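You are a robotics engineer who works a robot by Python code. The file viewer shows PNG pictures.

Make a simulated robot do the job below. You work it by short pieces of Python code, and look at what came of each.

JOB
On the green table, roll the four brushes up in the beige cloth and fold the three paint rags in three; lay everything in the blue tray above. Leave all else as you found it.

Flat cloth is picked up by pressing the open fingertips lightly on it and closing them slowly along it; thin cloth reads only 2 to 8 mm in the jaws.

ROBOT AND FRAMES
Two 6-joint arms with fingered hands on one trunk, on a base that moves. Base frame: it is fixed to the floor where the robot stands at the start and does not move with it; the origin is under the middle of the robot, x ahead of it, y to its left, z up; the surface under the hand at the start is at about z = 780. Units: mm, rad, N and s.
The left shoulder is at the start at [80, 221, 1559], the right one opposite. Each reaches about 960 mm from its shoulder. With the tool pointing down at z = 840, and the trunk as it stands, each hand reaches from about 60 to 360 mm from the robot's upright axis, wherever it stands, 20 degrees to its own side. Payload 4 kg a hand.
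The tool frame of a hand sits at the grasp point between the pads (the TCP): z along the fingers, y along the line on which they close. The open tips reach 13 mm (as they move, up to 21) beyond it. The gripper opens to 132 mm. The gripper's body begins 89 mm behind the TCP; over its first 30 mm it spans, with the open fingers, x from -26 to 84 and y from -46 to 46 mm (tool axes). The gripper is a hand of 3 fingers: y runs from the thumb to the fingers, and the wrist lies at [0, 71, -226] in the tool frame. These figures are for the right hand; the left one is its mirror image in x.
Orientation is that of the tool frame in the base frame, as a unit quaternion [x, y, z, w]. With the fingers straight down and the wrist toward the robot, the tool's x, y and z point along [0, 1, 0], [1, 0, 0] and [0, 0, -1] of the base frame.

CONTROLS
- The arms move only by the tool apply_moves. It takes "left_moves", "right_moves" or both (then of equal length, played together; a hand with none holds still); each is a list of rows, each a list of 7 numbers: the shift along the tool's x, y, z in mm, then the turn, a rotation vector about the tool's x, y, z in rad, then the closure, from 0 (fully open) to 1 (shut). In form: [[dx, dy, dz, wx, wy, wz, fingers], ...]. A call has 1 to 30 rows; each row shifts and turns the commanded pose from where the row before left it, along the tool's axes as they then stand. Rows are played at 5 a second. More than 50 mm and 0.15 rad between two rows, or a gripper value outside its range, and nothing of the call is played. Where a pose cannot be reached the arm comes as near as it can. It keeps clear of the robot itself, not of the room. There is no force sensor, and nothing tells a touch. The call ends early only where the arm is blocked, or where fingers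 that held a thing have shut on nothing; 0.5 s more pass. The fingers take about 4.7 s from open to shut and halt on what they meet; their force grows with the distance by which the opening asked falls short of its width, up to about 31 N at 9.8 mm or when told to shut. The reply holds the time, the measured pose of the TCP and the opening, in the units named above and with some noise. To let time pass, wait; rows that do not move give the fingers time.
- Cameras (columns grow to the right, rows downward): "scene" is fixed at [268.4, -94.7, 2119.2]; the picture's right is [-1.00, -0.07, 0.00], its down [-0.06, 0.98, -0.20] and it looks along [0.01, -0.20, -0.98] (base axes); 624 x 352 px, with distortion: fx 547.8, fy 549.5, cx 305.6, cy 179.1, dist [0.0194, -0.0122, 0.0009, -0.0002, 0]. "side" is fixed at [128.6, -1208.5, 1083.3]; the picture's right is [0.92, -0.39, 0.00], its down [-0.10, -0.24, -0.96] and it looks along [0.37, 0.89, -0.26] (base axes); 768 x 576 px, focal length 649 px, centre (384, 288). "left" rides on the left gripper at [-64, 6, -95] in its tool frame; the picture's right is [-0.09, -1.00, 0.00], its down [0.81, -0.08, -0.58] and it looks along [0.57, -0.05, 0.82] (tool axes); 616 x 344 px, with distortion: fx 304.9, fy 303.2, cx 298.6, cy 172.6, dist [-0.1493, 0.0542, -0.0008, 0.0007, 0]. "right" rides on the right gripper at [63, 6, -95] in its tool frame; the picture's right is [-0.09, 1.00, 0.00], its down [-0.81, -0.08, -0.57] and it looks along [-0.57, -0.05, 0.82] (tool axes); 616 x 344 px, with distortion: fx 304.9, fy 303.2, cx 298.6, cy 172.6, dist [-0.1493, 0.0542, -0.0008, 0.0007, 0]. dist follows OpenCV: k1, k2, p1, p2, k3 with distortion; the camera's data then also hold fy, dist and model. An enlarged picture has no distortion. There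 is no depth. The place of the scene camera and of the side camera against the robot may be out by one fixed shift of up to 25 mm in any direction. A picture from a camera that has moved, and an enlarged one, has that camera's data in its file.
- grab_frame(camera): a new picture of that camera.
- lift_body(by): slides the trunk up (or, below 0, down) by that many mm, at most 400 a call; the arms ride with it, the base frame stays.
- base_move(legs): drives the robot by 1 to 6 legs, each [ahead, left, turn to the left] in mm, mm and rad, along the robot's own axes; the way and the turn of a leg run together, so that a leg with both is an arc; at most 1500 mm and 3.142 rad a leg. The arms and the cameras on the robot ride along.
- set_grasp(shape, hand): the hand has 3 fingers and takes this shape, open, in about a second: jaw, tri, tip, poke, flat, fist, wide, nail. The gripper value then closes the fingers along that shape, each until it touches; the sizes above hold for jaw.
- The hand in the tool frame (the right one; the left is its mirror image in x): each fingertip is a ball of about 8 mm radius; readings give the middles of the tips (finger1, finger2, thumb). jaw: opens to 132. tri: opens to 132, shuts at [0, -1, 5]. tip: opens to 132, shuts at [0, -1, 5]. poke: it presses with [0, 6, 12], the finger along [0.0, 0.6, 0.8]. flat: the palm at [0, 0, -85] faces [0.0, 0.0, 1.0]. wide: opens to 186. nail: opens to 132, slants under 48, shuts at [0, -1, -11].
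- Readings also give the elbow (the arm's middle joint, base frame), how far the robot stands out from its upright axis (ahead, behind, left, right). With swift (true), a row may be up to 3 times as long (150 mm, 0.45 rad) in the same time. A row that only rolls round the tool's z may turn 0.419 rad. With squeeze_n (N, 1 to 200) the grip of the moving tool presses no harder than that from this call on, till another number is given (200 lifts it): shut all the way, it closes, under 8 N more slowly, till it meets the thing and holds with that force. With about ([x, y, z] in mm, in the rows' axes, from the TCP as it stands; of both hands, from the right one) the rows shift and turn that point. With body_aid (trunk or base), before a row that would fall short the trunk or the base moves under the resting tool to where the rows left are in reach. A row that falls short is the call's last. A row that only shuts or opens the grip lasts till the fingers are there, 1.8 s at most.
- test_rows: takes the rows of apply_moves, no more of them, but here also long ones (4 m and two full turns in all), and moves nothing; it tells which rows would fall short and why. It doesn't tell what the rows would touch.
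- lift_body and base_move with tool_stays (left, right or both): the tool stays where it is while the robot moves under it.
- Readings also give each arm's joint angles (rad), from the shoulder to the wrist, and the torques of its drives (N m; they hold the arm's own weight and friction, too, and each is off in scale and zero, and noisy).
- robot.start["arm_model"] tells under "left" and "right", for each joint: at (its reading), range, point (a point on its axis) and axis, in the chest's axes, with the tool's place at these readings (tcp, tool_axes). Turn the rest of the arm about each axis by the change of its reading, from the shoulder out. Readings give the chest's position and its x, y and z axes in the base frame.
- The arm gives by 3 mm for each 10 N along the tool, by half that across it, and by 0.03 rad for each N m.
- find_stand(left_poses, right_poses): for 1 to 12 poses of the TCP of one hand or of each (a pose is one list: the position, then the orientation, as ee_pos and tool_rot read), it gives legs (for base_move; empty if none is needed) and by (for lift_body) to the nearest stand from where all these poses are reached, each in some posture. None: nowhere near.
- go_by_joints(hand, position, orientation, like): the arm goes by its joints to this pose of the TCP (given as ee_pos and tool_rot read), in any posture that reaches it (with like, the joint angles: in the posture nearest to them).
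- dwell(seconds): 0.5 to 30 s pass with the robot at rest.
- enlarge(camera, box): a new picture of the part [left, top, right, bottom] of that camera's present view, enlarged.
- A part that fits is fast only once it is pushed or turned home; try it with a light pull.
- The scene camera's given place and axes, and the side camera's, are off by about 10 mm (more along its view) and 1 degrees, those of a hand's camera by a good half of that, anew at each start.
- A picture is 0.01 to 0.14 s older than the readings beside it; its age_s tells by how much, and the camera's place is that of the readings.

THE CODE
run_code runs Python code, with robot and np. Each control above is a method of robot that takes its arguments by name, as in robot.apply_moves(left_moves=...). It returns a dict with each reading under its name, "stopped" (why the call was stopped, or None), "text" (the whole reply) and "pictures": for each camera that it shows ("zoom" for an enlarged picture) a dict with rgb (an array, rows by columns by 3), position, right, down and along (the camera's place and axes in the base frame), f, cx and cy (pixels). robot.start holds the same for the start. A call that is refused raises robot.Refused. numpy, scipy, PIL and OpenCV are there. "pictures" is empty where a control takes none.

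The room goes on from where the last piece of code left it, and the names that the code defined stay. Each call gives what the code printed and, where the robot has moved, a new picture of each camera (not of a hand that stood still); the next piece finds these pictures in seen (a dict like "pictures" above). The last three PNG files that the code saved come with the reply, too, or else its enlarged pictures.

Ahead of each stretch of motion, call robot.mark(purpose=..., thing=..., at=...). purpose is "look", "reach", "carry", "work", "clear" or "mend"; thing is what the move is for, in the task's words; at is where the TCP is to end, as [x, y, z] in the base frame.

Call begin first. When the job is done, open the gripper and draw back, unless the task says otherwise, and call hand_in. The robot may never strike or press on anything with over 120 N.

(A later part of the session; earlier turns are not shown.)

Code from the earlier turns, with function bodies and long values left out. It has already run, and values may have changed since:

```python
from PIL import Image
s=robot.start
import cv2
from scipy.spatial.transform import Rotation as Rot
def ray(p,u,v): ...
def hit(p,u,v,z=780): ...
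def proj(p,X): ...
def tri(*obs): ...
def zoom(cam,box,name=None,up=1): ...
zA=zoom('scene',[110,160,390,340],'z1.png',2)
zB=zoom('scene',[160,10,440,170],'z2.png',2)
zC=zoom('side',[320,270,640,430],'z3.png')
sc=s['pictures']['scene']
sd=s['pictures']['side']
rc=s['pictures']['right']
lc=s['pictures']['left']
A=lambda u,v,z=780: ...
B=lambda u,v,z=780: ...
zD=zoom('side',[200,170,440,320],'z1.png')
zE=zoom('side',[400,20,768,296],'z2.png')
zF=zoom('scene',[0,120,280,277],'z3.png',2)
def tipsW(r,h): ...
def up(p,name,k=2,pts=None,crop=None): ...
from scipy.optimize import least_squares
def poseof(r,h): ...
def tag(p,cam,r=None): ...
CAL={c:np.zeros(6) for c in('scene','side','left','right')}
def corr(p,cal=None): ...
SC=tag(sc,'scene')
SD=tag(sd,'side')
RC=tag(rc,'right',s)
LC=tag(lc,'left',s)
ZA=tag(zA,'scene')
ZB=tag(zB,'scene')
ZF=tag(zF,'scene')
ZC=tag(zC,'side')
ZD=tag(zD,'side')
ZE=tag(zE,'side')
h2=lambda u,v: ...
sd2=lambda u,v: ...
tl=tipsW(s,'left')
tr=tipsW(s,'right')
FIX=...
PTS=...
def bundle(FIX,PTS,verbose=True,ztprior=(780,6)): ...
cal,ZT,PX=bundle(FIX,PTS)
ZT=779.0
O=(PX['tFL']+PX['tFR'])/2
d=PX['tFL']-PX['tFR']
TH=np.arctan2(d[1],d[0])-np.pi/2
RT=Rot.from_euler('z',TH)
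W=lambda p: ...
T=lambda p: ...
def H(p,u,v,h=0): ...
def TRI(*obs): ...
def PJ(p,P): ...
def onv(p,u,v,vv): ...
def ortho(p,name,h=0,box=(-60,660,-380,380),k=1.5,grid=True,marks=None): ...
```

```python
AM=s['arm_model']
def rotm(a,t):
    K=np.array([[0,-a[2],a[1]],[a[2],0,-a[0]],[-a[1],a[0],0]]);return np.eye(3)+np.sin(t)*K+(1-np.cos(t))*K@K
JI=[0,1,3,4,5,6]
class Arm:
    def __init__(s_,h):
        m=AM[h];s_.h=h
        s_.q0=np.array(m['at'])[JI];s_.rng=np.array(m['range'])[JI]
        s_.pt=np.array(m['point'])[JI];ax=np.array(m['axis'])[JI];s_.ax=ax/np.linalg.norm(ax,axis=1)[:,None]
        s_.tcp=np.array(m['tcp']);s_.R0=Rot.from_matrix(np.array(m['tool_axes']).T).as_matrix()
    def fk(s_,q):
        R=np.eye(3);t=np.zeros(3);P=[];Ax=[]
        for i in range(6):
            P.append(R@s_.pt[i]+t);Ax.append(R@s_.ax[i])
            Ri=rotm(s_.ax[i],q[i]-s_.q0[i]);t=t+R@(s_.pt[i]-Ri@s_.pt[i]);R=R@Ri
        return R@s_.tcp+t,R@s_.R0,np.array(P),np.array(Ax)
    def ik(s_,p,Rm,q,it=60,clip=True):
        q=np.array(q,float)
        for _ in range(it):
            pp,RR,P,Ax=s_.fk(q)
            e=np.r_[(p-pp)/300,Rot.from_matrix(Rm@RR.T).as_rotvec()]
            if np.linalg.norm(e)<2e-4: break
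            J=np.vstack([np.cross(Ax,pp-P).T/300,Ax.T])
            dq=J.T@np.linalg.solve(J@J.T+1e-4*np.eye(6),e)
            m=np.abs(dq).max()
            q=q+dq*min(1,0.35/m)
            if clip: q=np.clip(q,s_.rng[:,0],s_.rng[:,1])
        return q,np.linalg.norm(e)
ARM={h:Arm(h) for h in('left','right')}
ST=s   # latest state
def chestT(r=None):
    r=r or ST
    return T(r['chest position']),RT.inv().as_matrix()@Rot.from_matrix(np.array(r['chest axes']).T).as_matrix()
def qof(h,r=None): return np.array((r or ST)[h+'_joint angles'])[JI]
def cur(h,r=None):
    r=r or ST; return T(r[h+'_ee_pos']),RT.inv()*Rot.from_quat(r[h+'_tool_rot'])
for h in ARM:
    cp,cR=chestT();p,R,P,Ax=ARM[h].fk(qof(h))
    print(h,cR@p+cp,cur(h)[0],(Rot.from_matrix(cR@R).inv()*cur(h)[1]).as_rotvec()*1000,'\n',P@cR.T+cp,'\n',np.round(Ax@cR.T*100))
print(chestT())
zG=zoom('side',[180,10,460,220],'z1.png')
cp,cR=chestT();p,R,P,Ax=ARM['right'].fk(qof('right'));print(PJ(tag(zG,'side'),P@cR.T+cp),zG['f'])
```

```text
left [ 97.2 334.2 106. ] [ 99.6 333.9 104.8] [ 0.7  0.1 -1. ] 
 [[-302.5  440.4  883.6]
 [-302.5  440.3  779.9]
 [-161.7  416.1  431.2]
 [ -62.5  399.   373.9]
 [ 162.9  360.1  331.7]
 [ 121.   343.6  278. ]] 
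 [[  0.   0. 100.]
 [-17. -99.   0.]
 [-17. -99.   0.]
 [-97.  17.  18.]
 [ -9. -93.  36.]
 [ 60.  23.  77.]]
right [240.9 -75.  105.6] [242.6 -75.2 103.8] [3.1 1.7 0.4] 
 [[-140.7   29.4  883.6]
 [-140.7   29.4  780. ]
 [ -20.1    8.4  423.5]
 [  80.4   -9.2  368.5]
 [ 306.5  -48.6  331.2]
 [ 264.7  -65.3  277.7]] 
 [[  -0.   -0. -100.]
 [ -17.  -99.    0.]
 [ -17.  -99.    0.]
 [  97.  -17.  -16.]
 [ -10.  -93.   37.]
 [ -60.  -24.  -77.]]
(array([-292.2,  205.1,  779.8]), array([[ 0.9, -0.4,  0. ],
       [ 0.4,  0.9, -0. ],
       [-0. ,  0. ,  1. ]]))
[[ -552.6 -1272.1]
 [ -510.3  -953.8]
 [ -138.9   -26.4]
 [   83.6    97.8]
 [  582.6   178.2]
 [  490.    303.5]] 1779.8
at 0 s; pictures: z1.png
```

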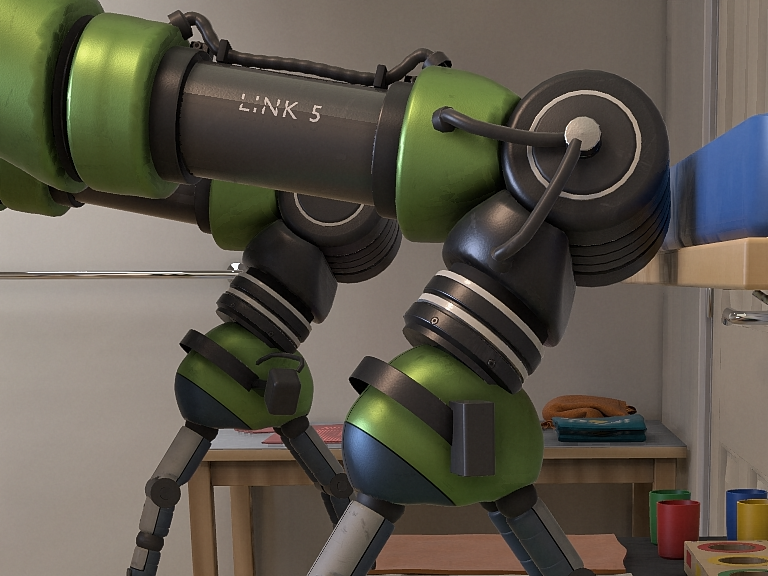

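```python
R0=Rot.from_matrix(np.array([[0,1,0],[1,0,0],[0,0,-1]]).T)
def ori(yaw,tu=0,tv=0):
    # yaw: direction of tool y (0=+u, 90=+v); tu: fingers lean to +u; tv: fingers lean to +v (deg)
    return Rot.from_euler('x',tv,degrees=True)*Rot.from_euler('y',-tu,degrees=True)*Rot.from_euler('z',yaw,degrees=True)*R0
BOX={'shelf':((344,600),(-310,302),(284,301)),'trayF':((354,364),(-283,280),(300,341)),'trayB':((578,588),(-283,280),(300,341)),
     'trayL':((354,588),(270,280),(300,341)),'trayR':((354,588),(-283,-273),(300,341)),'wall':((600,700),(-2000,2000),(-800,2000)),'table':((0,600),(-1200,1200),(-40,0))}
BLO=np.array([[a[0] for a in b] for b in BOX.values()]);BHI=np.array([[a[1] for a in b] for b in BOX.values()]);BN=list(BOX)
def spheres(h,q,cp,cR,g=0):
    p,R,P,Ax=ARM[h].fk(q);S=[];sx=1 if h=='right' else -1
    for t in np.linspace(0,1,5): S.append((*(P[1]+t*(P[2]-P[1])),62,0))
    for t in np.linspace(0,0.8,7): S.append((*(P[3]+t*(P[4]-P[3])),44,1))
    for t in(-22,0,22): S.append((*(P[4]+t*Ax[4]),41,2))
    for t in(.6,1.1): S.append((*(P[4]+t*(P[5]-P[4])),34,3))
    S.append((*(p+R@[0,0,-125]),48,4));S.append((*(p+R@[66*sx,6,-100]),21,5))
    w=75*(1-g)+8*g
    for x,sg in((12,1),(-12,1),(0,-1)):
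        S.append((*(p+R@[x,sg*(0.45*w+32),-50]),12,6))
    S=np.array(S);S[:,:3]=S[:,:3]@cR.T+cp
    return S
PN=['upper','fore','wrist','flange','palm','cam','knuckle']
def clear(S):
    d=np.linalg.norm(np.maximum(np.maximum(BLO[None]-S[:,None,:3],S[:,None,:3]-BHI[None]),0),axis=2)-S[:,3:4]
    i,j=np.unravel_index(d.argmin(),d.shape);return d[i,j],PN[int(S[i,4])]+'/'+BN[j]
def solve_all(h,p,R,cp,cR=np.eye(3)):
    pc=cR.T@(np.array(p,float)-cp);Rc=cR.T@R.as_matrix();out=[]
    for q4 in(0,2.5,-2.5):
        for q5 in(-1,1):
            for q6 in(0,2.3,-2.3):
                q,e=ARM[h].ik(pc,Rc,[0,.4,1.2,q4,q5,q6],it=30)
                if e<2e-3 and not any(np.abs(q-o).max()<.05 for o in out): out.append(q)
    return out
def f2(a): return '['+' '.join('%.2f'%x for x in a)+']'
for ch in(780,680,600):
    cp=np.array([-310,130,ch]);print('chest',ch)
    for nm,h,p,R in[('red+90','right',(130,5,17),ori(90)),('red-90','right',(130,5,17),ori(-90)),('yel+90','right',(160,-279,17),ori(90)),('yel-90','right',(160,-279,17),ori(-90)),
      ('grn+90','right',(430,-17,17),ori(90,22)),('grn-90','right',(430,-17,17),ori(-90,22)),('put0','right',(130,130,17),ori(0)),('put180','right',(130,130,17),ori(180)),
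      ('edgeR','right',(35,90,15),ori(180)),('edgeL','left',(35,220,15),ori(180)),('farR','right',(285,90,15),ori(180)),('farL','left',(285,220,15),ori(180))]:
        print(' ',nm,[f2(q)+' %.0f %s'%clear(spheres(h,q,cp,np.eye(3),.7)) for q in solve_all(h,p,R,cp)])
```

```text
chest 780
  red+90 ['[-0.43 0.17 0.97 -0.62 -1.50 -0.98] 55 knuckle/table', '[-0.43 0.17 0.97 2.52 1.50 2.16] 55 knuckle/table']
  red-90 ['[-0.07 0.06 1.11 0.75 -1.23 1.36] 55 knuckle/table', '[-0.07 0.06 1.11 -2.39 1.23 -1.78] 55 knuckle/table']
  yel+90 ['[0.29 0.21 0.91 -0.79 -1.05 -1.49] 55 knuckle/table', '[0.29 0.21 0.92 2.36 1.05 1.65] 55 knuckle/table']
  yel-90 ['[0.59 0.50 0.46 0.57 -1.42 0.76] 55 knuckle/table', '[0.59 0.50 0.46 -2.57 1.42 -2.38] 55 knuckle/table']
  grn+90 []
  grn-90 []
  put0 []
  put180 ['[-0.65 0.07 1.11 -0.65 -0.69 -2.09] 55 knuckle/table', '[-0.65 0.07 1.11 2.50 0.69 1.05] 55 knuckle/table']
  edgeR ['[-0.74 -0.20 1.38 -0.68 -0.75 -1.99] 53 knuckle/table', '[-0.74 -0.20 1.38 2.46 0.75 1.15] 53 knuckle/table']
  edgeL ['[-0.59 -0.27 1.44 -0.62 -0.66 -2.15] 53 knuckle/table', '[-0.59 -0.27 1.44 2.52 0.66 0.99] 53 knuckle/table']
  farR []
  farL ['[-0.29 0.47 0.50 -0.56 -0.35 -2.38] 53 knuckle/table', '[-0.29 0.47 0.50 2.58 0.35 0.76] 53 knuckle/table']
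chest 680
  red+90 ['[-0.43 0.06 1.43 -0.64 -1.77 -1.18] 55 knuckle/table', '[-0.43 0.06 1.43 2.50 1.77 1.96] 55 knuckle/table']
  red-90 ['[-0.07 -0.03 1.53 0.70 -1.47 1.58] 55 knuckle/table', '[-0.07 -0.03 1.53 -2.44 1.47 -1.57] 55 knuckle/table']
  yel+90 ['[0.29 0.09 1.39 -0.69 -1.31 -1.74] 55 knuckle/table', '[0.29 0.09 1.39 2.45 1.31 1.40] 55 knuckle/table']
  yel-90 ['[0.59 0.28 1.15 0.58 -1.81 1.01] 55 knuckle/table', '[0.59 0.27 1.15 -2.56 1.81 -2.13] 55 knuckle/table']
  grn+90 []
  grn-90 []
  put0 []
  put180 ['[-0.65 -0.03 1.53 -0.49 -0.97 -2.33] 55 knuckle/table', '[-0.64 -0.03 1.53 2.66 0.97 0.81] 55 knuckle/table']
  edgeR ['[-0.74 -0.29 1.77 -0.54 -1.00 -2.21] 53 knuckle/table', '[-0.74 -0.29 1.77 2.60 0.99 0.93] 53 knuckle/table']
  edgeL ['[-0.59 -0.37 1.82 -0.47 -0.91 -2.36] 53 knuckle/table', '[-0.59 -0.37 1.82 2.67 0.91 0.78] 53 knuckle/table']
  farR ['[-0.38 0.31 1.09 -0.35 -0.77 -2.59] 53 knuckle/table', '[-0.38 0.31 1.09 2.79 0.77 0.55] 53 knuckle/table']
  farL ['[-0.29 0.26 1.16 -0.27 -0.77 -2.72] 53 knuckle/table']
chest 600
  red+90 ['[-0.43 0.04 1.68 -0.68 -1.96 -1.34] 55 knuckle/table', '[-0.43 0.04 1.68 2.46 1.96 1.81] 55 knuckle/table']
  red-90 ['[-0.07 -0.05 1.78 0.70 -1.65 1.73] 55 knuckle/table', '[-0.07 -0.05 1.78 -2.44 1.65 -1.42] 55 knuckle/table']
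  yel+90 ['[0.29 0.08 1.64 -0.66 -1.50 -1.89] 55 knuckle/table', '[0.29 0.08 1.64 2.48 1.50 1.25] 55 knuckle/table']
  yel-90 []
  grn+90 ['[-0.24 0.70 0.65 -0.80 -1.29 -0.98] 1 wrist/shelf', '[-0.24 0.70 0.65 2.34 1.29 2.17] 1 wrist/shelf']
  grn-90 ['[-0.00 0.61 0.81 0.77 -1.17 1.21] 1 wrist/shelf', '[-0.00 0.61 0.81 -2.37 1.17 -1.93] 2 wrist/shelf']
  put0 []
  put180 ['[-0.64 -0.04 1.78 -0.43 -1.18 -2.45] 55 knuckle/table', '[-0.64 -0.04 1.78 2.71 1.18 0.70] 55 knuckle/table']
  edgeR ['[-0.74 -0.31 2.01 -0.48 -1.20 -2.34] 53 knuckle/table', '[-0.74 -0.31 2.01 2.66 1.20 0.80] 53 knuckle/table']
  edgeL ['[-0.59 -0.39 2.07 -0.41 -1.11 -2.48] 53 knuckle/table', '[-0.59 -0.39 2.07 2.73 1.11 0.66] 53 knuckle/table']
  farR ['[-0.38 0.27 1.38 -0.28 -1.01 -2.69] 53 knuckle/table', '[-0.38 0.27 1.38 2.86 1.01 0.45] 53 knuckle/table']
  farL ['[-0.29 0.23 1.44 -0.22 -1.01 -2.80] 53 knuckle/table']
at 0 s; pictures: none, as the robot has not moved
```

```python
from scipy.interpolate import PchipInterpolator
PIC={}
def upd(r):
    global ST
    ST=r
    for c,p in (r.get('pictures') or {}).items():
        if c in CAL: PIC[c]=tag(p,c,r)
    if r.get('stopped'): print('STOPPED:',r['stopped'])
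    return r
def grab(c):
    r=robot.grab_frame(camera=c); PIC[c]=tag(r['pictures'][c],c,ST); return PIC[c]
def Z(c,box,name=None,k=1): return tag(zoom(c,[float(b) for b in box],name,k),c,ST)
def angles(R,guess):
    o=least_squares(lambda a:(ori(*a).inv()*R).as_rotvec(),guess); return o.x
CMD={}
def sync(h,yawguess=None):
    p,R=cur(h); g=[yawguess,0,0] if yawguess is not None else CMD[h][3:6]
    CMD[h]=np.r_[p,angles(R,g),CMD[h][6] if h in CMD else ST[h+'_width']]
def tipsT(h): return T(tipsW(ST,h))
def rep(hs=('left','right')):
    for h in hs:
        p,R=cur(h); print(h,'at',p,angles(R,CMD[h][3:6]),'cmd',CMD[h],'w',ST[h+'_width'],'tips',tipsT(h).tolist().__repr__() if 0 else ' '.join(str(t) for t in tipsT(h)))
    print('t',ST['time_s'],'chest',chestT()[0])
def mark(purpose,thing,at): robot.mark(purpose=purpose,thing=thing,at=[float(x) for x in W(at[:3])])
def path(h,wps,start=None):
    # wps: (rows,[u,v,h,yaw,tu,tv,opening]); None keeps the value
    X=[np.array(CMD[h] if start is None else start,float)];t=[0]
    for n,w in wps:
        w=list(w)+[None]*(7-len(w))
        X.append(np.array([a if a is not None else b for a,b in zip(w,X[-1])],float));t.append(t[-1]+n)
    X=np.array(X)
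    f=PchipInterpolator([-1]+t+[t[-1]+1],np.vstack([X[0],X,X[-1]]))
    return f(np.arange(1,t[-1]+1))
def rows_of(h,P):
    out=[];a=CMD[h]
    for b in P:
        Ra=ori(*a[3:6]);Rb=ori(*b[3:6])
        out.append([*Ra.inv().apply(b[:3]-a[:3]),*(Ra.inv()*Rb).as_rotvec(),float(np.clip(1-b[6]/132,0,1))]);a=b
    return np.array(out)
def check(PP,cpR=None,q0=None,quiet=False,start=None):
    cp,cR=cpR or chestT();SS={};ok=True;qe={}
    n=max(len(P) for P in PP.values())
    for h in ARM:
        q=(q0 or {}).get(h,qof(h))
        if h not in PP: SS[h]=[spheres(h,q,cp,cR,1-CMD[h][6]/132)]*n;qe[h]=q;continue
        SS[h]=[];Q=[];E=[];C=[]
        for b in PP[h]:
            q,e=ARM[h].ik(cR.T@(b[:3]-cp),cR.T@ori(*b[3:6]).as_matrix(),q);Q.append(q);E.append(e)
            S=spheres(h,q,cp,cR,1-b[6]/132);SS[h].append(S);C.append(clear(S))
        Q=np.array(Q);qe[h]=Q[-1];mg=np.minimum(Q-ARM[h].rng[:,0],ARM[h].rng[:,1]-Q);i=int(np.argmin([c[0] for c in C]))
        st=np.vstack([(start or CMD)[h],PP[h]])
        dp=np.linalg.norm(np.diff(st[:,:3],axis=0),axis=1).max();dr=max((ori(*a[3:6]).inv()*ori(*b[3:6])).magnitude() for a,b in zip(st[:-1],st[1:]))
        bad=[j for j,e in enumerate(E) if e>3e-3]
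        if bad or C[i][0]<3 or dp>49.5 or dr>.149: ok=False
        if not quiet or not ok: print(h,'n',len(Q),'step %.0f %.3f'%(dp,dr),'unreach',bad,'margin',f2(mg.min(0)),'|q5|min %.2f'%np.abs(Q[:,4]).min(),'dq %.2f'%(np.abs(np.diff(Q,axis=0)).max() if len(Q)>1 else 0),'clear %.0f %s @%d'%(*C[i],i),'qend',f2(Q[-1]))
    dd=[]
    for a,b in zip(SS['left'],SS['right']):
        D=np.linalg.norm(a[:,None,:3]-b[None,:,:3],axis=2)-a[:,3:4]-b[None,:,3];i,j=np.unravel_index(D.argmin(),D.shape);dd.append((D[i,j],PN[int(a[i,4])]+'/'+PN[int(b[j,4])]))
    i=int(np.argmin([d[0] for d in dd]))
    if dd[i][0]<5: ok=False
    if not quiet or not ok: print('arms %.0f %s @%d'%(*dd[i],i))
    return ok,qe
def go(left=None,right=None,dry=False,force=False,quiet=True,**kw):
    PP={h:(path(h,w) if isinstance(w,list) else w) for h,w in(('left',left),('right',right)) if w is not None}
    n=max(len(P) for P in PP.values())
    PP={h:np.vstack([P]+[P[-1:]]*(n-len(P))) for h,P in PP.items()}
    ok,qe=check(PP,quiet=quiet and not dry)
    if dry: return PP
    if not ok and not force: raise Exception('check failed')
    for i in range(0,n,30):
        r=upd(robot.apply_moves(**{h+'_moves':rows_of(h,P[i:i+30]).tolist() for h,P in PP.items()},**kw))
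        for h,P in PP.items(): CMD[h]=P[i:i+30][-1].copy()
        if r.get('stopped'):
            print(r['text'][:600])
            for h in PP: sync(h)
            raise Exception('stopped')
    return r
def lift(by,stays=None):
    r=upd(robot.lift_body(by=by,**({'tool_stays':stays} if stays else {})))
    for h in ARM: sync(h)
    return r
def drive(u,v,stays=None):
    x,y,th=ST['robot x, y, heading'];d=(W([u,v,0])-[x,y,0])[:2];dth=TH-th
    a=-(th+dth/2);l=np.array([[np.cos(a),-np.sin(a)],[np.sin(a),np.cos(a)]])@d
    r=upd(robot.base_move(legs=[[float(l[0]),float(l[1]),float(dth)]],**({'tool_stays':stays} if stays else {})))
    for h in ARM: sync(h)
    x,y,th=ST['robot x, y, heading'];print('base at',T([x,y,ZT]),'heading',np.degrees(th-TH))
    return r
sync('left',20);sync('right',20);rep()
mark('reach','red and yellow brushes',[120,55,105])
r=drive(-290,80);rep();print(r['text'])
```

```text
left at [ 99.6 333.9 104.8] [21.5  0.   0. ] cmd [ 99.6 333.9 104.8  21.5   0.    0.  132. ] w 132.0 tips [172.7 349.9  99.4] [164.3 372.2  99.4] [ 29.5 306.2 101.6]
right at [242.6 -75.2 103.8] [21.5 -0.2 -0.1] cmd [242.6 -75.2 103.8  21.5  -0.2  -0.1 132. ] w 132.0 tips [306.6 -37.2  98.7] [315.7 -59.4  98.3] [ 173.  -103.5   99.4]
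t 0.0 chest [-292.2  205.1  779.8]
base at [-294.9   82.     0. ] heading -1.139588487414183
left at [117.7  47.7 105.4] [-1.1 -0.1  0.2] cmd [117.7  47.7 105.4  -1.1  -0.1   0.2 132. ] w 132.0 tips [191.3  34.4  99.8] [192.2  58.2  99.9] [ 42.4  49.  102.4]
right at [  92.9 -385.1  103.2] [-1.1 -0.2  0.1] cmd [  92.9 -385.1  103.2   -1.1   -0.2    0.1  132. ] w 132.0 tips [ 166.6 -374.6   98.1] [ 166.5 -398.6   97.6] [  17.8 -384.5   98.8]
t 2.1 chest [-293.7   78.1  779.8]
time_s: 2.1
left_ee_pos: [327.1, -298.5, 884.4]
left_tool_rot: [0.832, 0.555, 0.001, -0.002]
left_width: 132.0
left_shape: jaw
left_fingertips: [[-11.9, 73.9, 5.4], [11.9, 74.3, 5.4], [-0.1, -75.3, 3.2]]
left_joint angles: [-0.546, 0.288, 0.0, 1.1, 0.372, -1.984, 0.592]
left_joint torques: [0.23, 14.07, 1.27, 6.88, 0.14, -0.26, -0.17]
left_elbow: [197.0, -57.0, 1210.0]
right_ee_pos: [145.5, -692.1, 882.2]
right_tool_rot: [0.832, 0.555, 0.0, -0.002]
right_width: 132.0
right_shape: jaw
right_fingertips: [[11.9, 73.5, 4.9], [-12.1, 73.8, 5.3], [-0.8, -75.1, 4.6]]
right_joint angles: [0.55, 0.23, 0.0, 1.178, -0.379, -2.002, -0.602]
right_joint torques: [-1.22, 13.28, -1.56, 5.31, -0.18, -0.46, -0.01]
right_elbow: [16.0, -449.1, 1203.0]
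trunk travel left (down, up): [-811.0, 29.0]
robot x, y, heading: [-44.2, -115.4, -0.395]
stands out: [550.0, 290.0, 320.0, 520.0]
chest position: [-44.5, -119.5, 1558.8]
chest axes: [[0.9237, -0.3831, -0.0015], [0.3831, 0.9237, 0.0025], [0.0005, -0.0029, 1.0]]
at 2 s; pictures: scene, right, left, side
```

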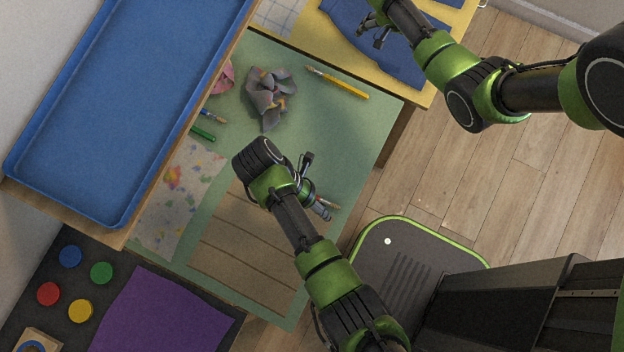

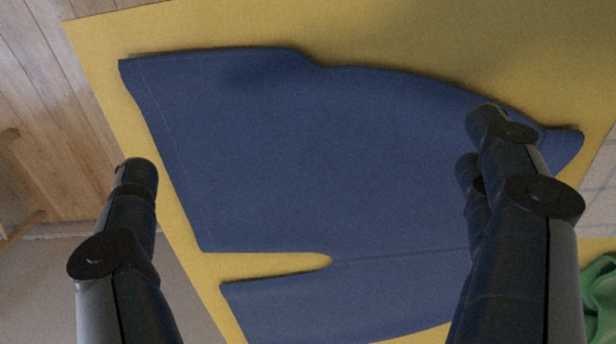

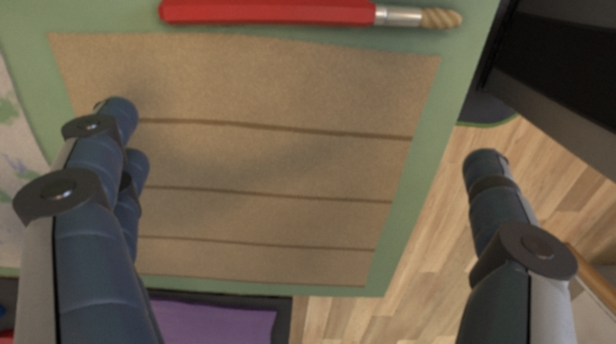

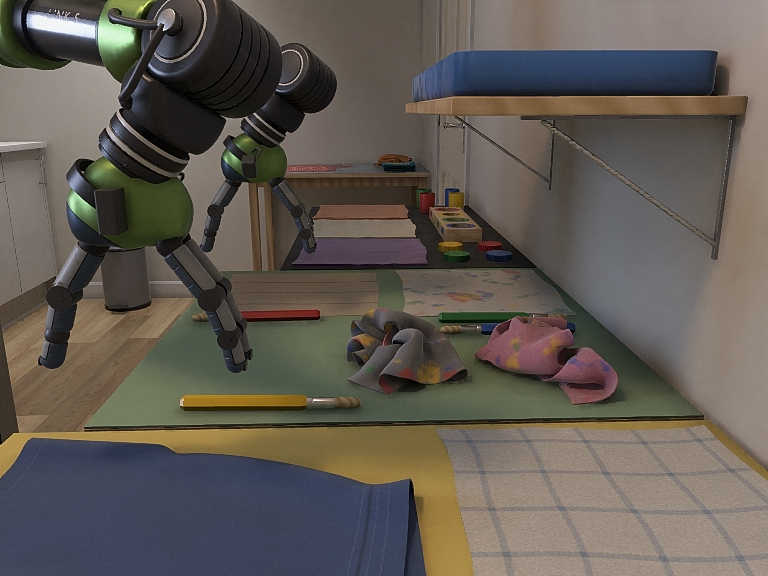

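```python
def over(p,name,k=1,hs=('left','right'),pts=None):
    P=np.vstack([tipsT(h) for h in hs]+([pts] if pts is not None else []))
    up(p,name,k,PJ(p,P))
z=Z('side',[20,190,340,400]);over(z,'z1.png',2)
S1=ST;LC1=PIC['left'];ZS1=z
ortho(PIC['left'],'z2.png',box=(-30,400,-50,350),k=2,marks=[T(PX[n]) for n in PX])
z=Z('scene',[190,20,410,150],'z3.png',2);ZG0=z
```

```text
Traceback (most recent call last):
  File "code11", line 6, in <module>
    S1=ST;LC1=PIC['left'];ZS1=z
              ~~~^^^^^^^^
KeyError: 'left'
at 2 s; pictures: z1.png
```

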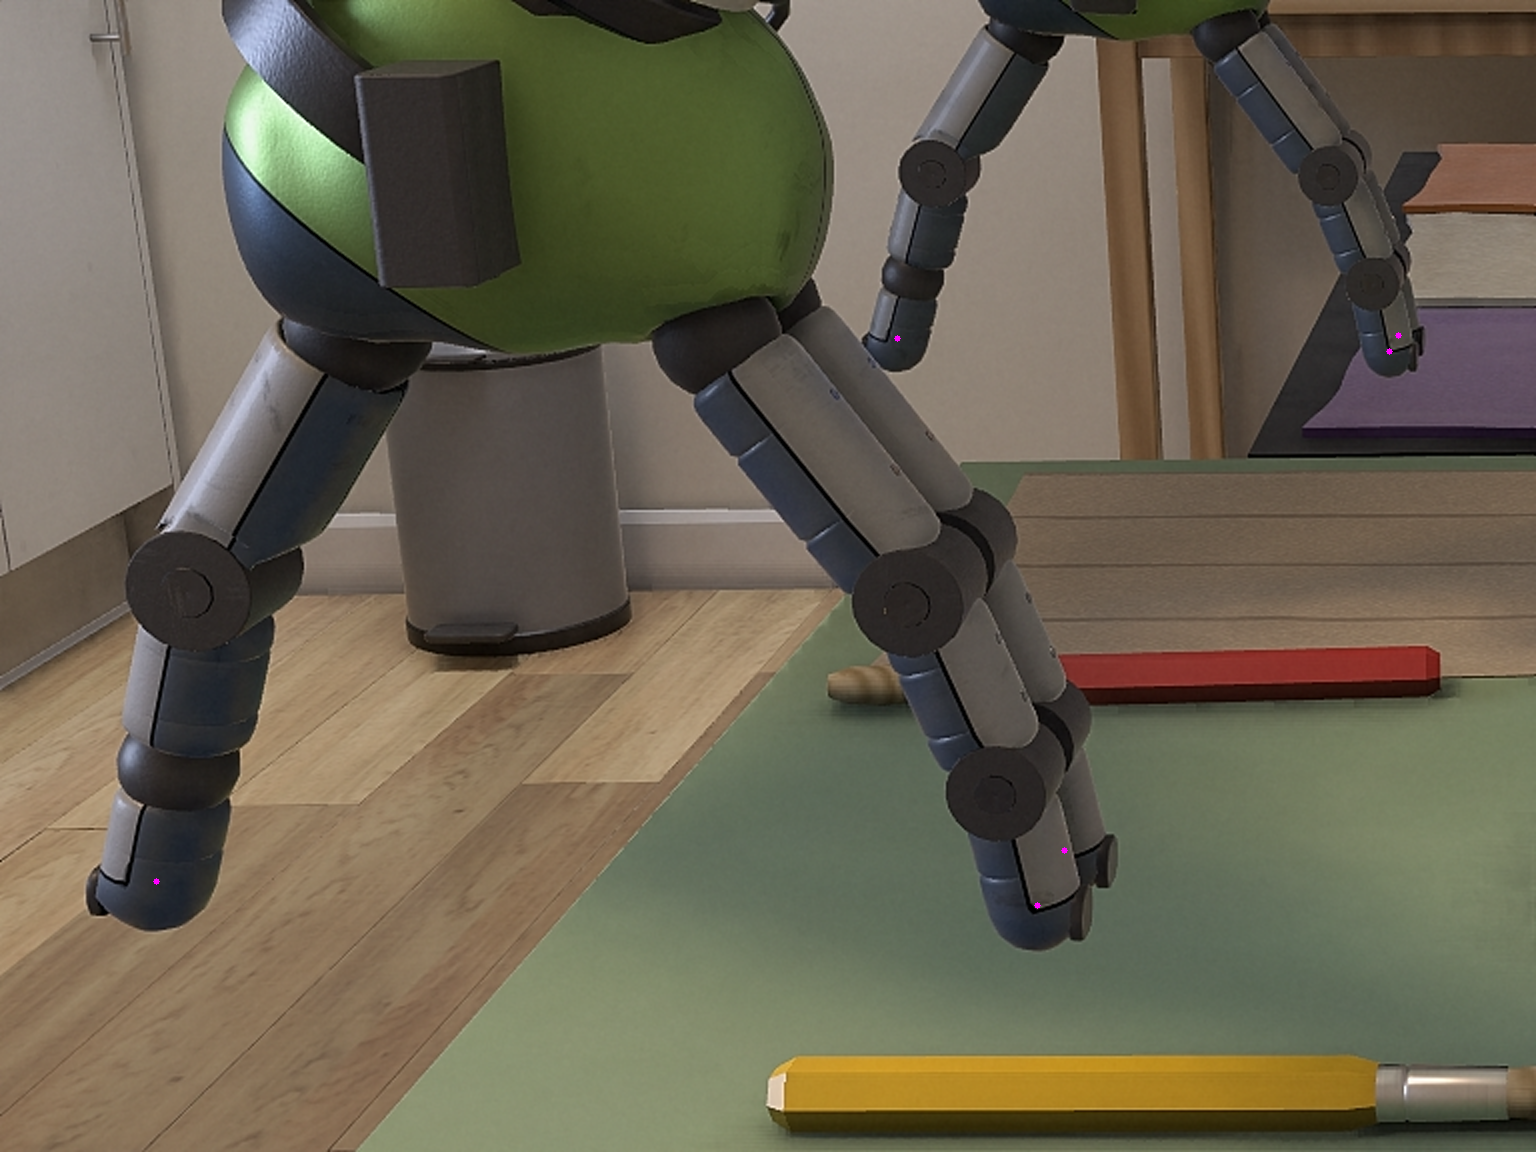

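```python
S1=ST;LC1=grab('left');ZS1=z
ortho(LC1,'z2.png',box=(-30,400,-50,350),k=2,marks=[T(PX[n]) for n in PX])
z=Z('scene',[190,20,410,150],'z3.png',2);ZG0=z
print(H(LC1,159,12,7),H(LC1,461,19,7),H(LC1,375,15,7))
```

```text
[207.5   9.7   7. ] [24.7  1.   7. ] [78.3  4.6  7. ]
at 2 s; pictures: z2.png, z3.png
```

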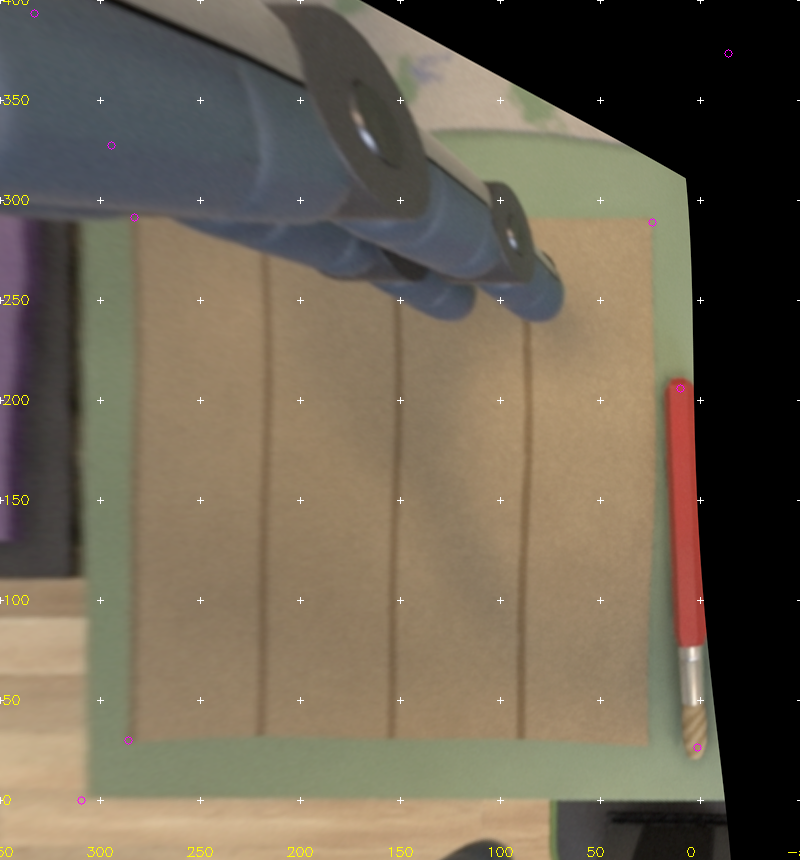

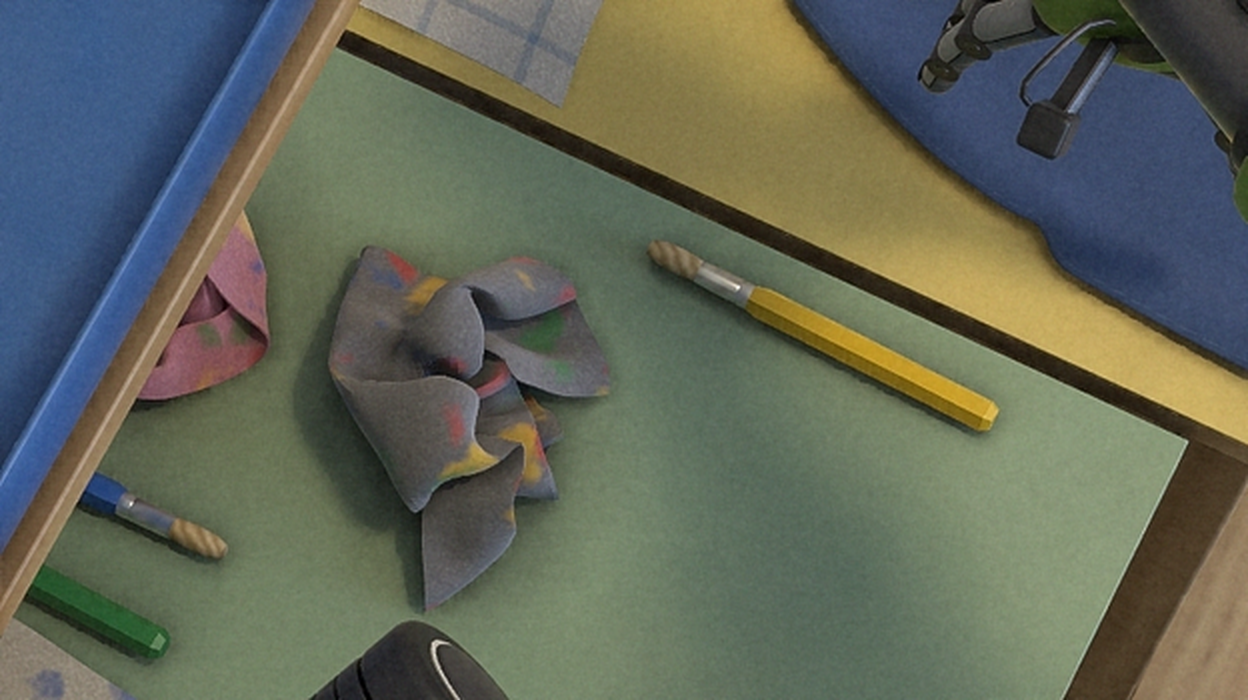

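```python
for ch in(680,640,600):
    cp=np.array([-294,78,ch]);print('chest',ch)
    for nm,h,p,R in[('red','left',(125,6,17),ori(-87)),('yel','right',(165,-279,17),ori(89)),
      ('grn','right',(410,-16,17),ori(88,22)),('blu','right',(445,-66,17),ori(90,28)),('putR','right',(120,130,17),ori(180)),('putRt','right',(120,130,17),ori(180,0,25)),('putL','left',(120,150,17),ori(180)),
      ('edgeR','right',(35,90,15),ori(180)),('edgeL','left',(35,220,15),ori(180)),('farR','right',(285,90,15),ori(180)),('farL','left',(285,220,15),ori(180))]:
        print(' ',nm,[f2(q)+' %.0f %s'%clear(spheres(h,q,cp,np.eye(3),.7)) for q in solve_all(h,p,R,cp) if q[4]<0])
go(left=[(14,[125,6,70,-87.3,0,0,55])],right=[(14,[165,-279,70,88.8,0,0,55])],dry=True);
```

```text
chest 680
  red ['[-0.81 0.38 0.99 -0.46 -1.91 -0.74] 55 knuckle/table']
  yel ['[0.17 0.03 1.46 -0.70 -1.41 -1.64] 55 knuckle/table']
  grn []
  blu []
  putR ['[-0.80 0.01 1.49 -0.56 -1.04 -2.17] 55 knuckle/table']
  putRt ['[-0.59 -0.14 1.58 -0.14 -0.64 -2.32] 45 knuckle/table']
  putL ['[-0.51 -0.19 1.69 -0.41 -0.91 -2.47] 55 knuckle/table']
  edgeR ['[-0.91 -0.22 1.71 -0.60 -1.10 -2.06] 53 knuckle/table']
  edgeL ['[-0.42 -0.47 1.89 -0.37 -0.81 -2.55] 53 knuckle/table']
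  farR ['[-0.49 0.34 1.05 -0.43 -0.80 -2.44] 53 knuckle/table']
  farL ['[-0.18 0.18 1.28 -0.17 -0.77 -2.88] 53 knuckle/table']
chest 640
  red []
  yel ['[0.17 0.02 1.59 -0.69 -1.50 -1.72] 55 knuckle/table']
  grn ['[-0.35 0.69 0.54 -0.80 -1.30 -0.79] 1 wrist/shelf']
  blu ['[-0.26 0.71 0.48 -0.91 -1.13 -0.75] 11 wrist/shelf']
  putR ['[-0.80 -0.00 1.62 -0.53 -1.14 -2.24] 55 knuckle/table']
  putRt ['[-0.59 -0.16 1.72 -0.12 -0.76 -2.34] 45 knuckle/table']
  putL ['[-0.51 -0.20 1.82 -0.38 -1.02 -2.53] 55 knuckle/table']
  edgeR ['[-0.91 -0.23 1.84 -0.57 -1.19 -2.13] 53 knuckle/table']
  edgeL ['[-0.42 -0.49 2.02 -0.34 -0.91 -2.60] 53 knuckle/table']
  farR ['[-0.49 0.31 1.22 -0.39 -0.93 -2.51] 53 knuckle/table']
  farL ['[-0.18 0.16 1.42 -0.15 -0.89 -2.90] 53 knuckle/table']
chest 600
  red []
  yel ['[0.17 0.02 1.71 -0.69 -1.59 -1.79] 55 knuckle/table']
  grn ['[-0.35 0.61 0.81 -0.78 -1.43 -0.93] 2 wrist/shelf']
  blu ['[-0.26 0.61 0.78 -0.84 -1.26 -0.92] 11 wrist/shelf']
  putR ['[-0.80 -0.00 1.74 -0.50 -1.24 -2.30] 55 knuckle/table']
  putRt ['[-0.58 -0.17 1.84 -0.11 -0.88 -2.36] 45 knuckle/table']
  putL ['[-0.51 -0.20 1.93 -0.36 -1.13 -2.57] 55 knuckle/table']
  edgeR ['[-0.91 -0.23 1.95 -0.55 -1.29 -2.20] 53 knuckle/table']
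  edgeL ['[-0.42 -0.50 2.14 -0.31 -1.02 -2.65] 53 knuckle/table']
  farR ['[-0.49 0.29 1.35 -0.36 -1.04 -2.56] 53 knuckle/table']
  farL ['[-0.18 0.15 1.54 -0.14 -1.01 -2.93] 53 knuckle/table']
left n 14 step 6 0.160 unreach [] margin [1.07 1.46 0.71 2.43 0.01 2.35] |q5|min 1.74 dq 0.14 clear 105 wrist/shelf @2 qend [-0.80 0.45 0.74 -0.44 -1.74 -0.66]
right n 14 step 14 0.167 unreach [] margin [1.33 1.23 1.13 2.14 0.02 1.46] |q5|min 1.30 dq 0.10 clear 108 knuckle/table @13 qend [0.15 0.08 1.26 -0.72 -1.30 -1.54]
arms 39 wrist/fore @13
at 2 s; pictures: none, as the robot has not moved
```

```python
mark('reach','red and yellow brushes',[125,6,17])
go(left=[(17,[125,6,48,-87.3,0,0,36])],right=[(17,[165,-279,48,88.8,0,0,36])]);rep()
print(ST['left_fingertips'],ST['right_fingertips'],PIC.keys())
for h in ARM:
    p=grab(h); over(p,'z_%s.png'%h,2,(h,),pts=np.array([[78,4.6,7],[207,9.7,7],[83,-277,7],[209.5,-281,7],[263,-281,7]]))
```

```text
left at [124.4   8.2  48.6] [-87.3   0.1   0. ] cmd [125.    6.   48.  -87.3   0.    0.   36. ] w 36.2 tips [113.8 -18.7  43.7] [138.1 -16.6  44.1] [123.1  35.3  44.4]
right at [ 164.9 -277.2   49.2] [88.8 -0.2 -0.2] cmd [ 165.  -279.    48.    88.8    0.     0.    36. ] w 35.2 tips [ 153.5 -251.5   43.3] [ 177.2 -251.8   42.9] [ 163.7 -304.2   45.9]
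t 7.4 chest [-292.8   80.3  779.8]
[[-11.9, 26.3, 4.9], [12.5, 25.4, 4.5], [0.0, -27.1, 4.2]] [[11.9, 25.5, 5.9], [-11.8, 25.7, 6.2], [0.6, -27.0, 3.4]] dict_keys(['left'])
at 7 s; pictures: scene, right, left, side, z_left.png, z_right.png
```

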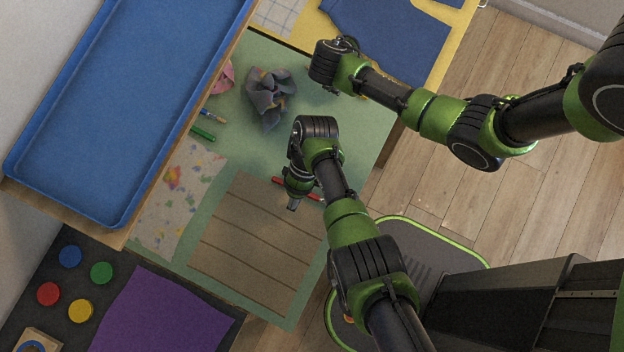

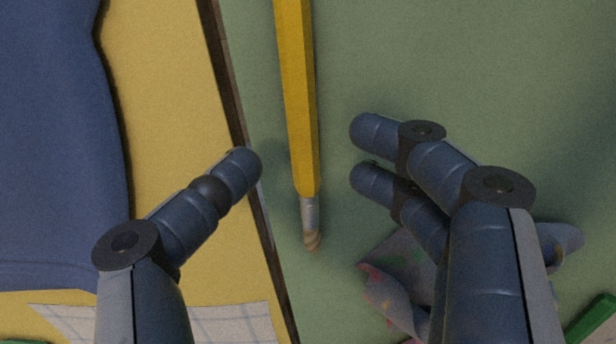

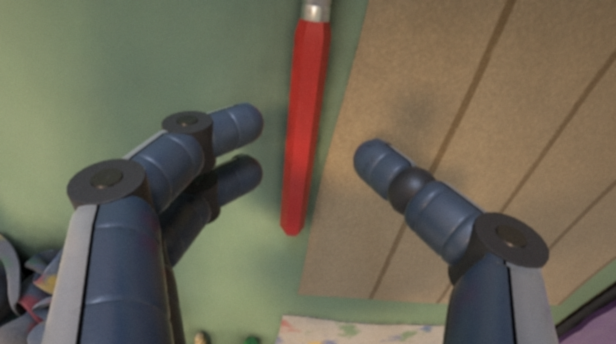

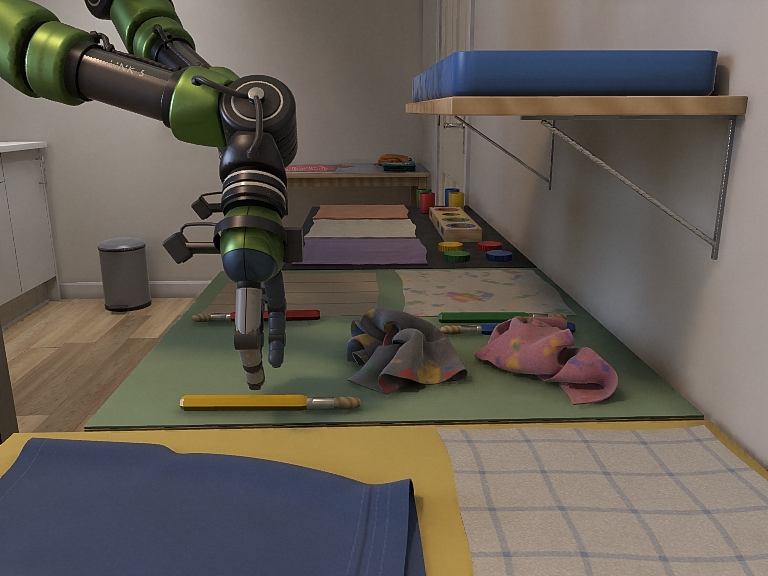

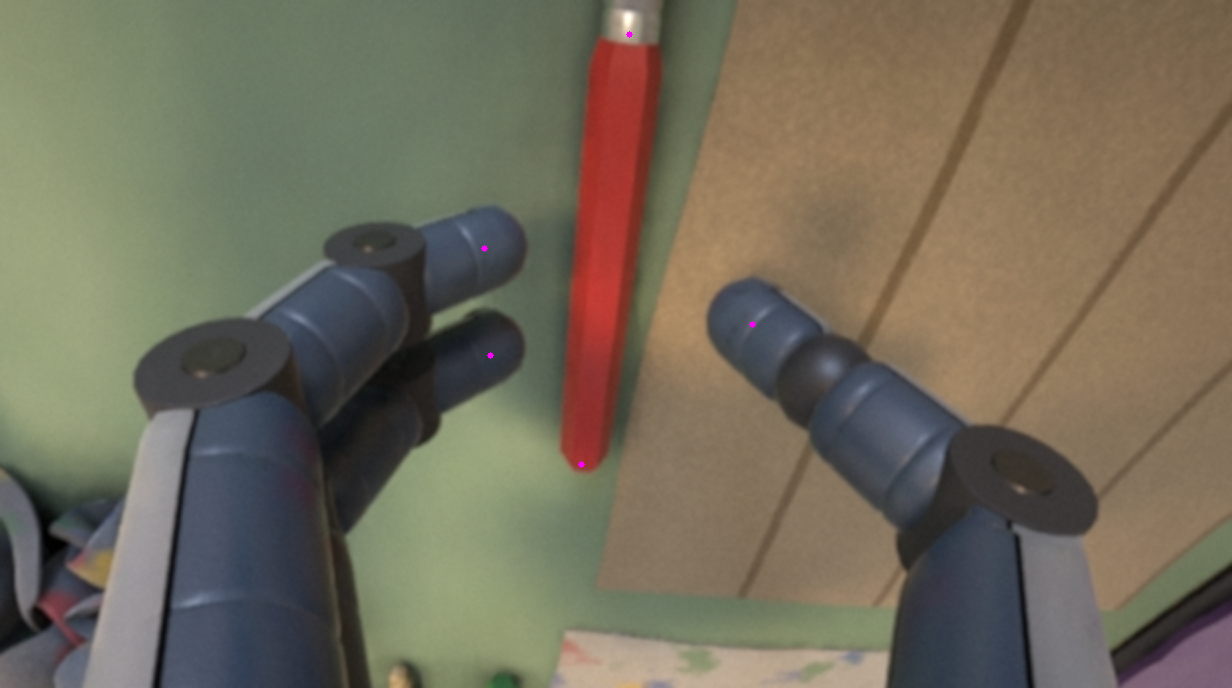

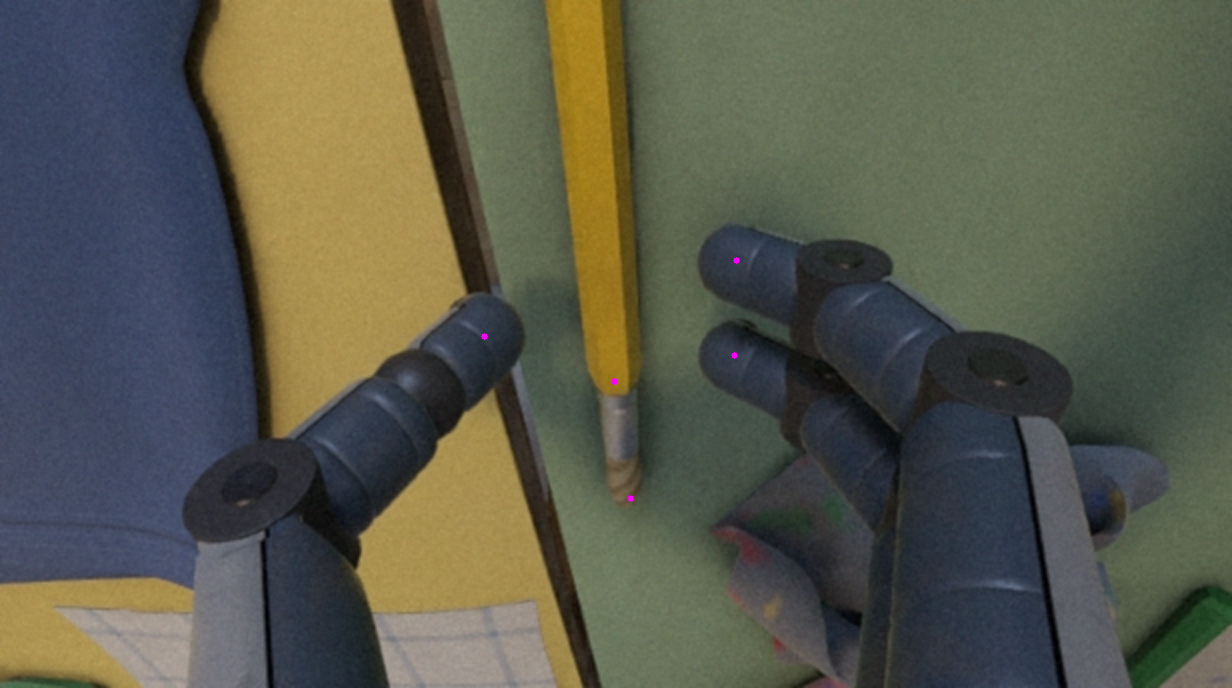

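```python
for h in ARM: sync(h)
go(left=[(4,[125,6,15,-87.3,0,0,33]),(4,[None]*6+[0])],right=[(4,[165,-279,15,88.8,0,0,33]),(4,[None]*6+[0])],squeeze_n=10);rep()
print(ST['left_fingertips'],ST['right_fingertips'])
z=Z('side',[170,300,370,430],'z1.png')
```

```text
left n 8 step 12 0.001 unreach [1, 2, 3, 4, 5, 6, 7] margin [1.06 1.51 0.20 2.43 0.41 2.41] |q5|min 1.47 dq 0.26 clear 65 knuckle/table @3 qend [-0.80 0.56 0.38 -0.42 -1.52 -0.55]
right n 8 step 12 0.002 unreach [] margin [1.71 1.26 0.96 2.09 0.77 1.53] |q5|min 1.16 dq 0.06 clear 53 knuckle/table @3 qend [0.16 0.16 0.99 -0.77 -1.16 -1.40]
arms 41 wrist/fore @0
Traceback (most recent call last):
  File "code15", line 3, in <module>
    go(left=[(4,[125,6,15,-87.3,0,0,33]),(4,[None]*6+[0])],right=[(4,[165,-279,15,88.8,0,0,33]),(4,[None]*6+[0])],squeeze_n=10);rep()
    ~~^^^^^^^^^^^^^^^^^^^^^^^^^^^^^^^^^^^^^^^^^^^^^^^^^^^^^^^^^^^^^^^^^^^^^^^^^^^^^^^^^^^^^^^^^^^^^^^^^^^^^^^^^^^^^^^^^^^^^^^^^
  File "code10", line 70, in go
    if not ok and not force: raise Exception('check failed')
                             ^^^^^^^^^^^^^^^^^^^^^^^^^^^^^^^
Exception: check failed
at 7 s; pictures: none, as the robot has not moved
```

```python
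lift(-70,'both');rep()
go(left=[(4,[125,6,15,-87.3,0,0,33]),(4,[None]*6+[0])],right=[(4,[165,-279,15,88.8,0,0,33]),(4,[None]*6+[0])],squeeze_n=10);rep()
print(ST['left_fingertips'],ST['right_fingertips'])
z=Z('side',[170,300,370,430],'z1.png')
```

```text
left at [124.8   7.7  49.5] [-87.3   0.1  -0.1] cmd [124.8   7.7  49.5 -87.3   0.1  -0.1  36. ] w 36.2 tips [114.2 -19.1  44.6] [138.5 -17.1  45.1] [123.5  34.8  45.3]
right at [ 164.8 -277.    49.6] [88.9 -0.1 -0.1] cmd [ 164.8 -277.    49.6   88.9   -0.1   -0.1   36. ] w 35.2 tips [ 153.4 -251.2   43.7] [ 177.1 -251.5   43.3] [ 163.7 -303.9   46.3]
t 9.2 chest [-293.    80.5  709.6]
left at [124.2   6.4  15. ] [-87.3   0.1   0. ] cmd [125.    6.   15.  -87.3   0.    0.    0. ] w 15.2 tips [113.1  -6.9  10.7] [136.6  -6.7   9.9] [124.5  19.3  11.8]
right at [ 164.8 -279.1   15.3] [88.8  0.2  0.2] cmd [ 165.  -279.    15.    88.8    0.     0.     0. ] w 12.4 tips [ 153.3 -265.    10.6] [ 176.7 -266.2   10.4] [ 164.6 -293.6   12. ]
t 13.3 chest [-293.6   80.9  709.7]
[[-11.7, 12.7, 4.3], [11.8, 13.6, 5.1], [0.9, -12.9, 3.2]] [[11.8, 13.8, 4.7], [-11.6, 13.1, 5.0], [-0.1, -14.5, 3.3]]
at 13 s; pictures: scene, right, left, side, z1.png
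```

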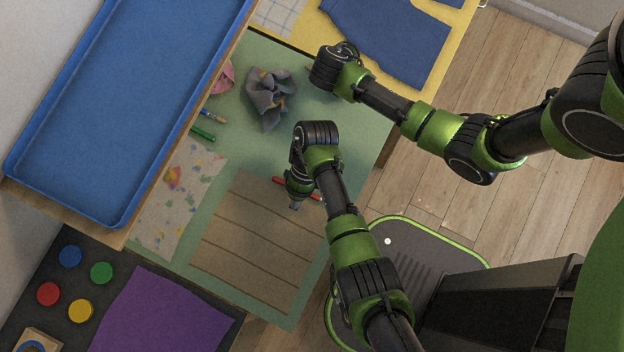

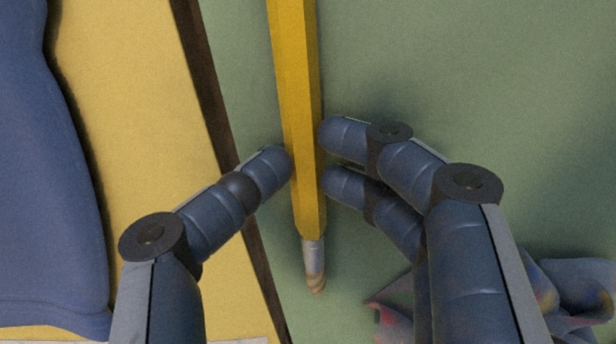

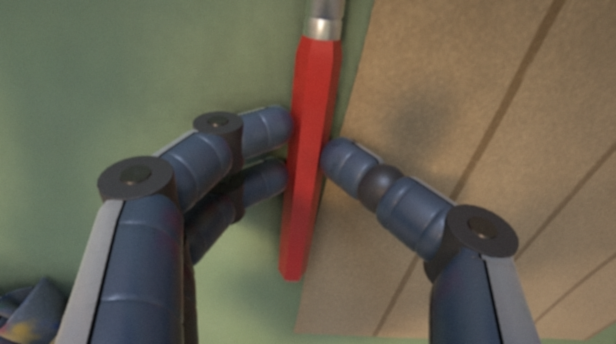

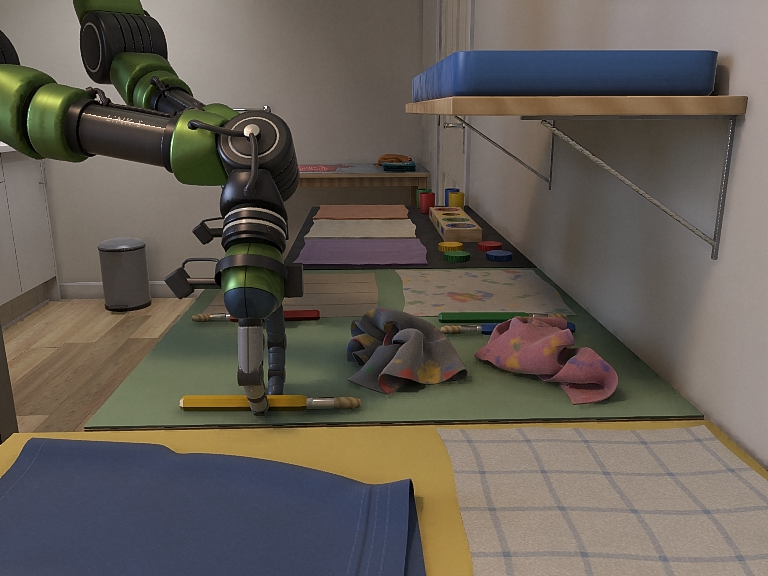

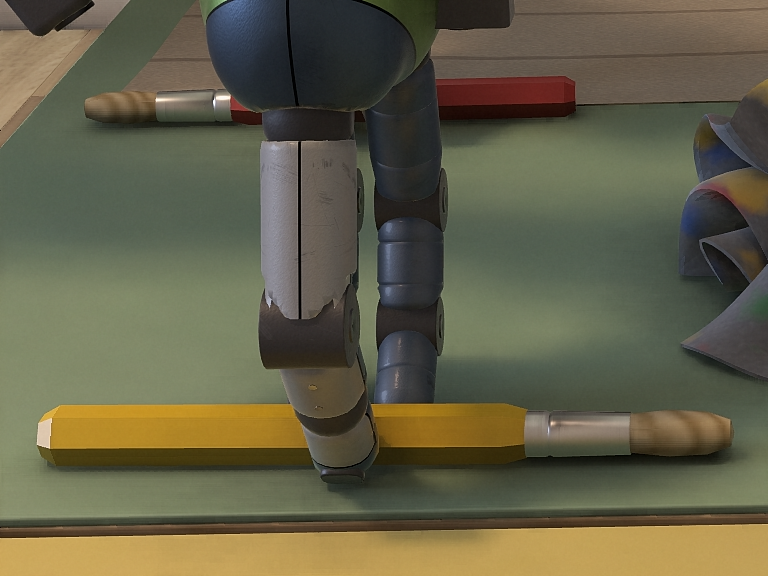

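```python
mark('carry','red brush to the beige cloth',[108,146,17])
go(left=[(3,[125,8,38,-88]),(13,[108,146,45,-172]),(3,[108,146,24,-180])],right=[(3,[165,-277,38,89]),(16,[140,-90,60,150])]);rep()
z=Z('side',[170,240,370,350],'z1.png')
```

```text
left n 19 step 16 0.153 unreach [] margin [1.06 0.95 0.84 2.16 0.13 0.62] |q5|min 0.87 dq 0.14 clear 59 knuckle/table @0 qend [-0.54 -0.20 1.63 -0.46 -0.87 -2.38]
right n 19 step 17 0.099 unreach [] margin [1.57 0.97 0.85 2.15 0.61 0.81] |q5|min 1.08 dq 0.05 clear 58 knuckle/table @0 qend [-0.29 -0.18 1.72 -0.55 -1.08 -2.19]
arms 37 wrist/fore @2
Traceback (most recent call last):
  File "code17", line 3, in <module>
    go(left=[(3,[125,8,38,-88]),(13,[108,146,45,-172]),(3,[108,146,24,-180])],right=[(3,[165,-277,38,89]),(16,[140,-90,60,150])]);rep()
    ~~^^^^^^^^^^^^^^^^^^^^^^^^^^^^^^^^^^^^^^^^^^^^^^^^^^^^^^^^^^^^^^^^^^^^^^^^^^^^^^^^^^^^^^^^^^^^^^^^^^^^^^^^^^^^^^^^^^^^^^^^^^^
  File "code10", line 70, in go
    if not ok and not force: raise Exception('check failed')
                             ^^^^^^^^^^^^^^^^^^^^^^^^^^^^^^^
Exception: check failed
at 13 s; pictures: none, as the robot has not moved
```

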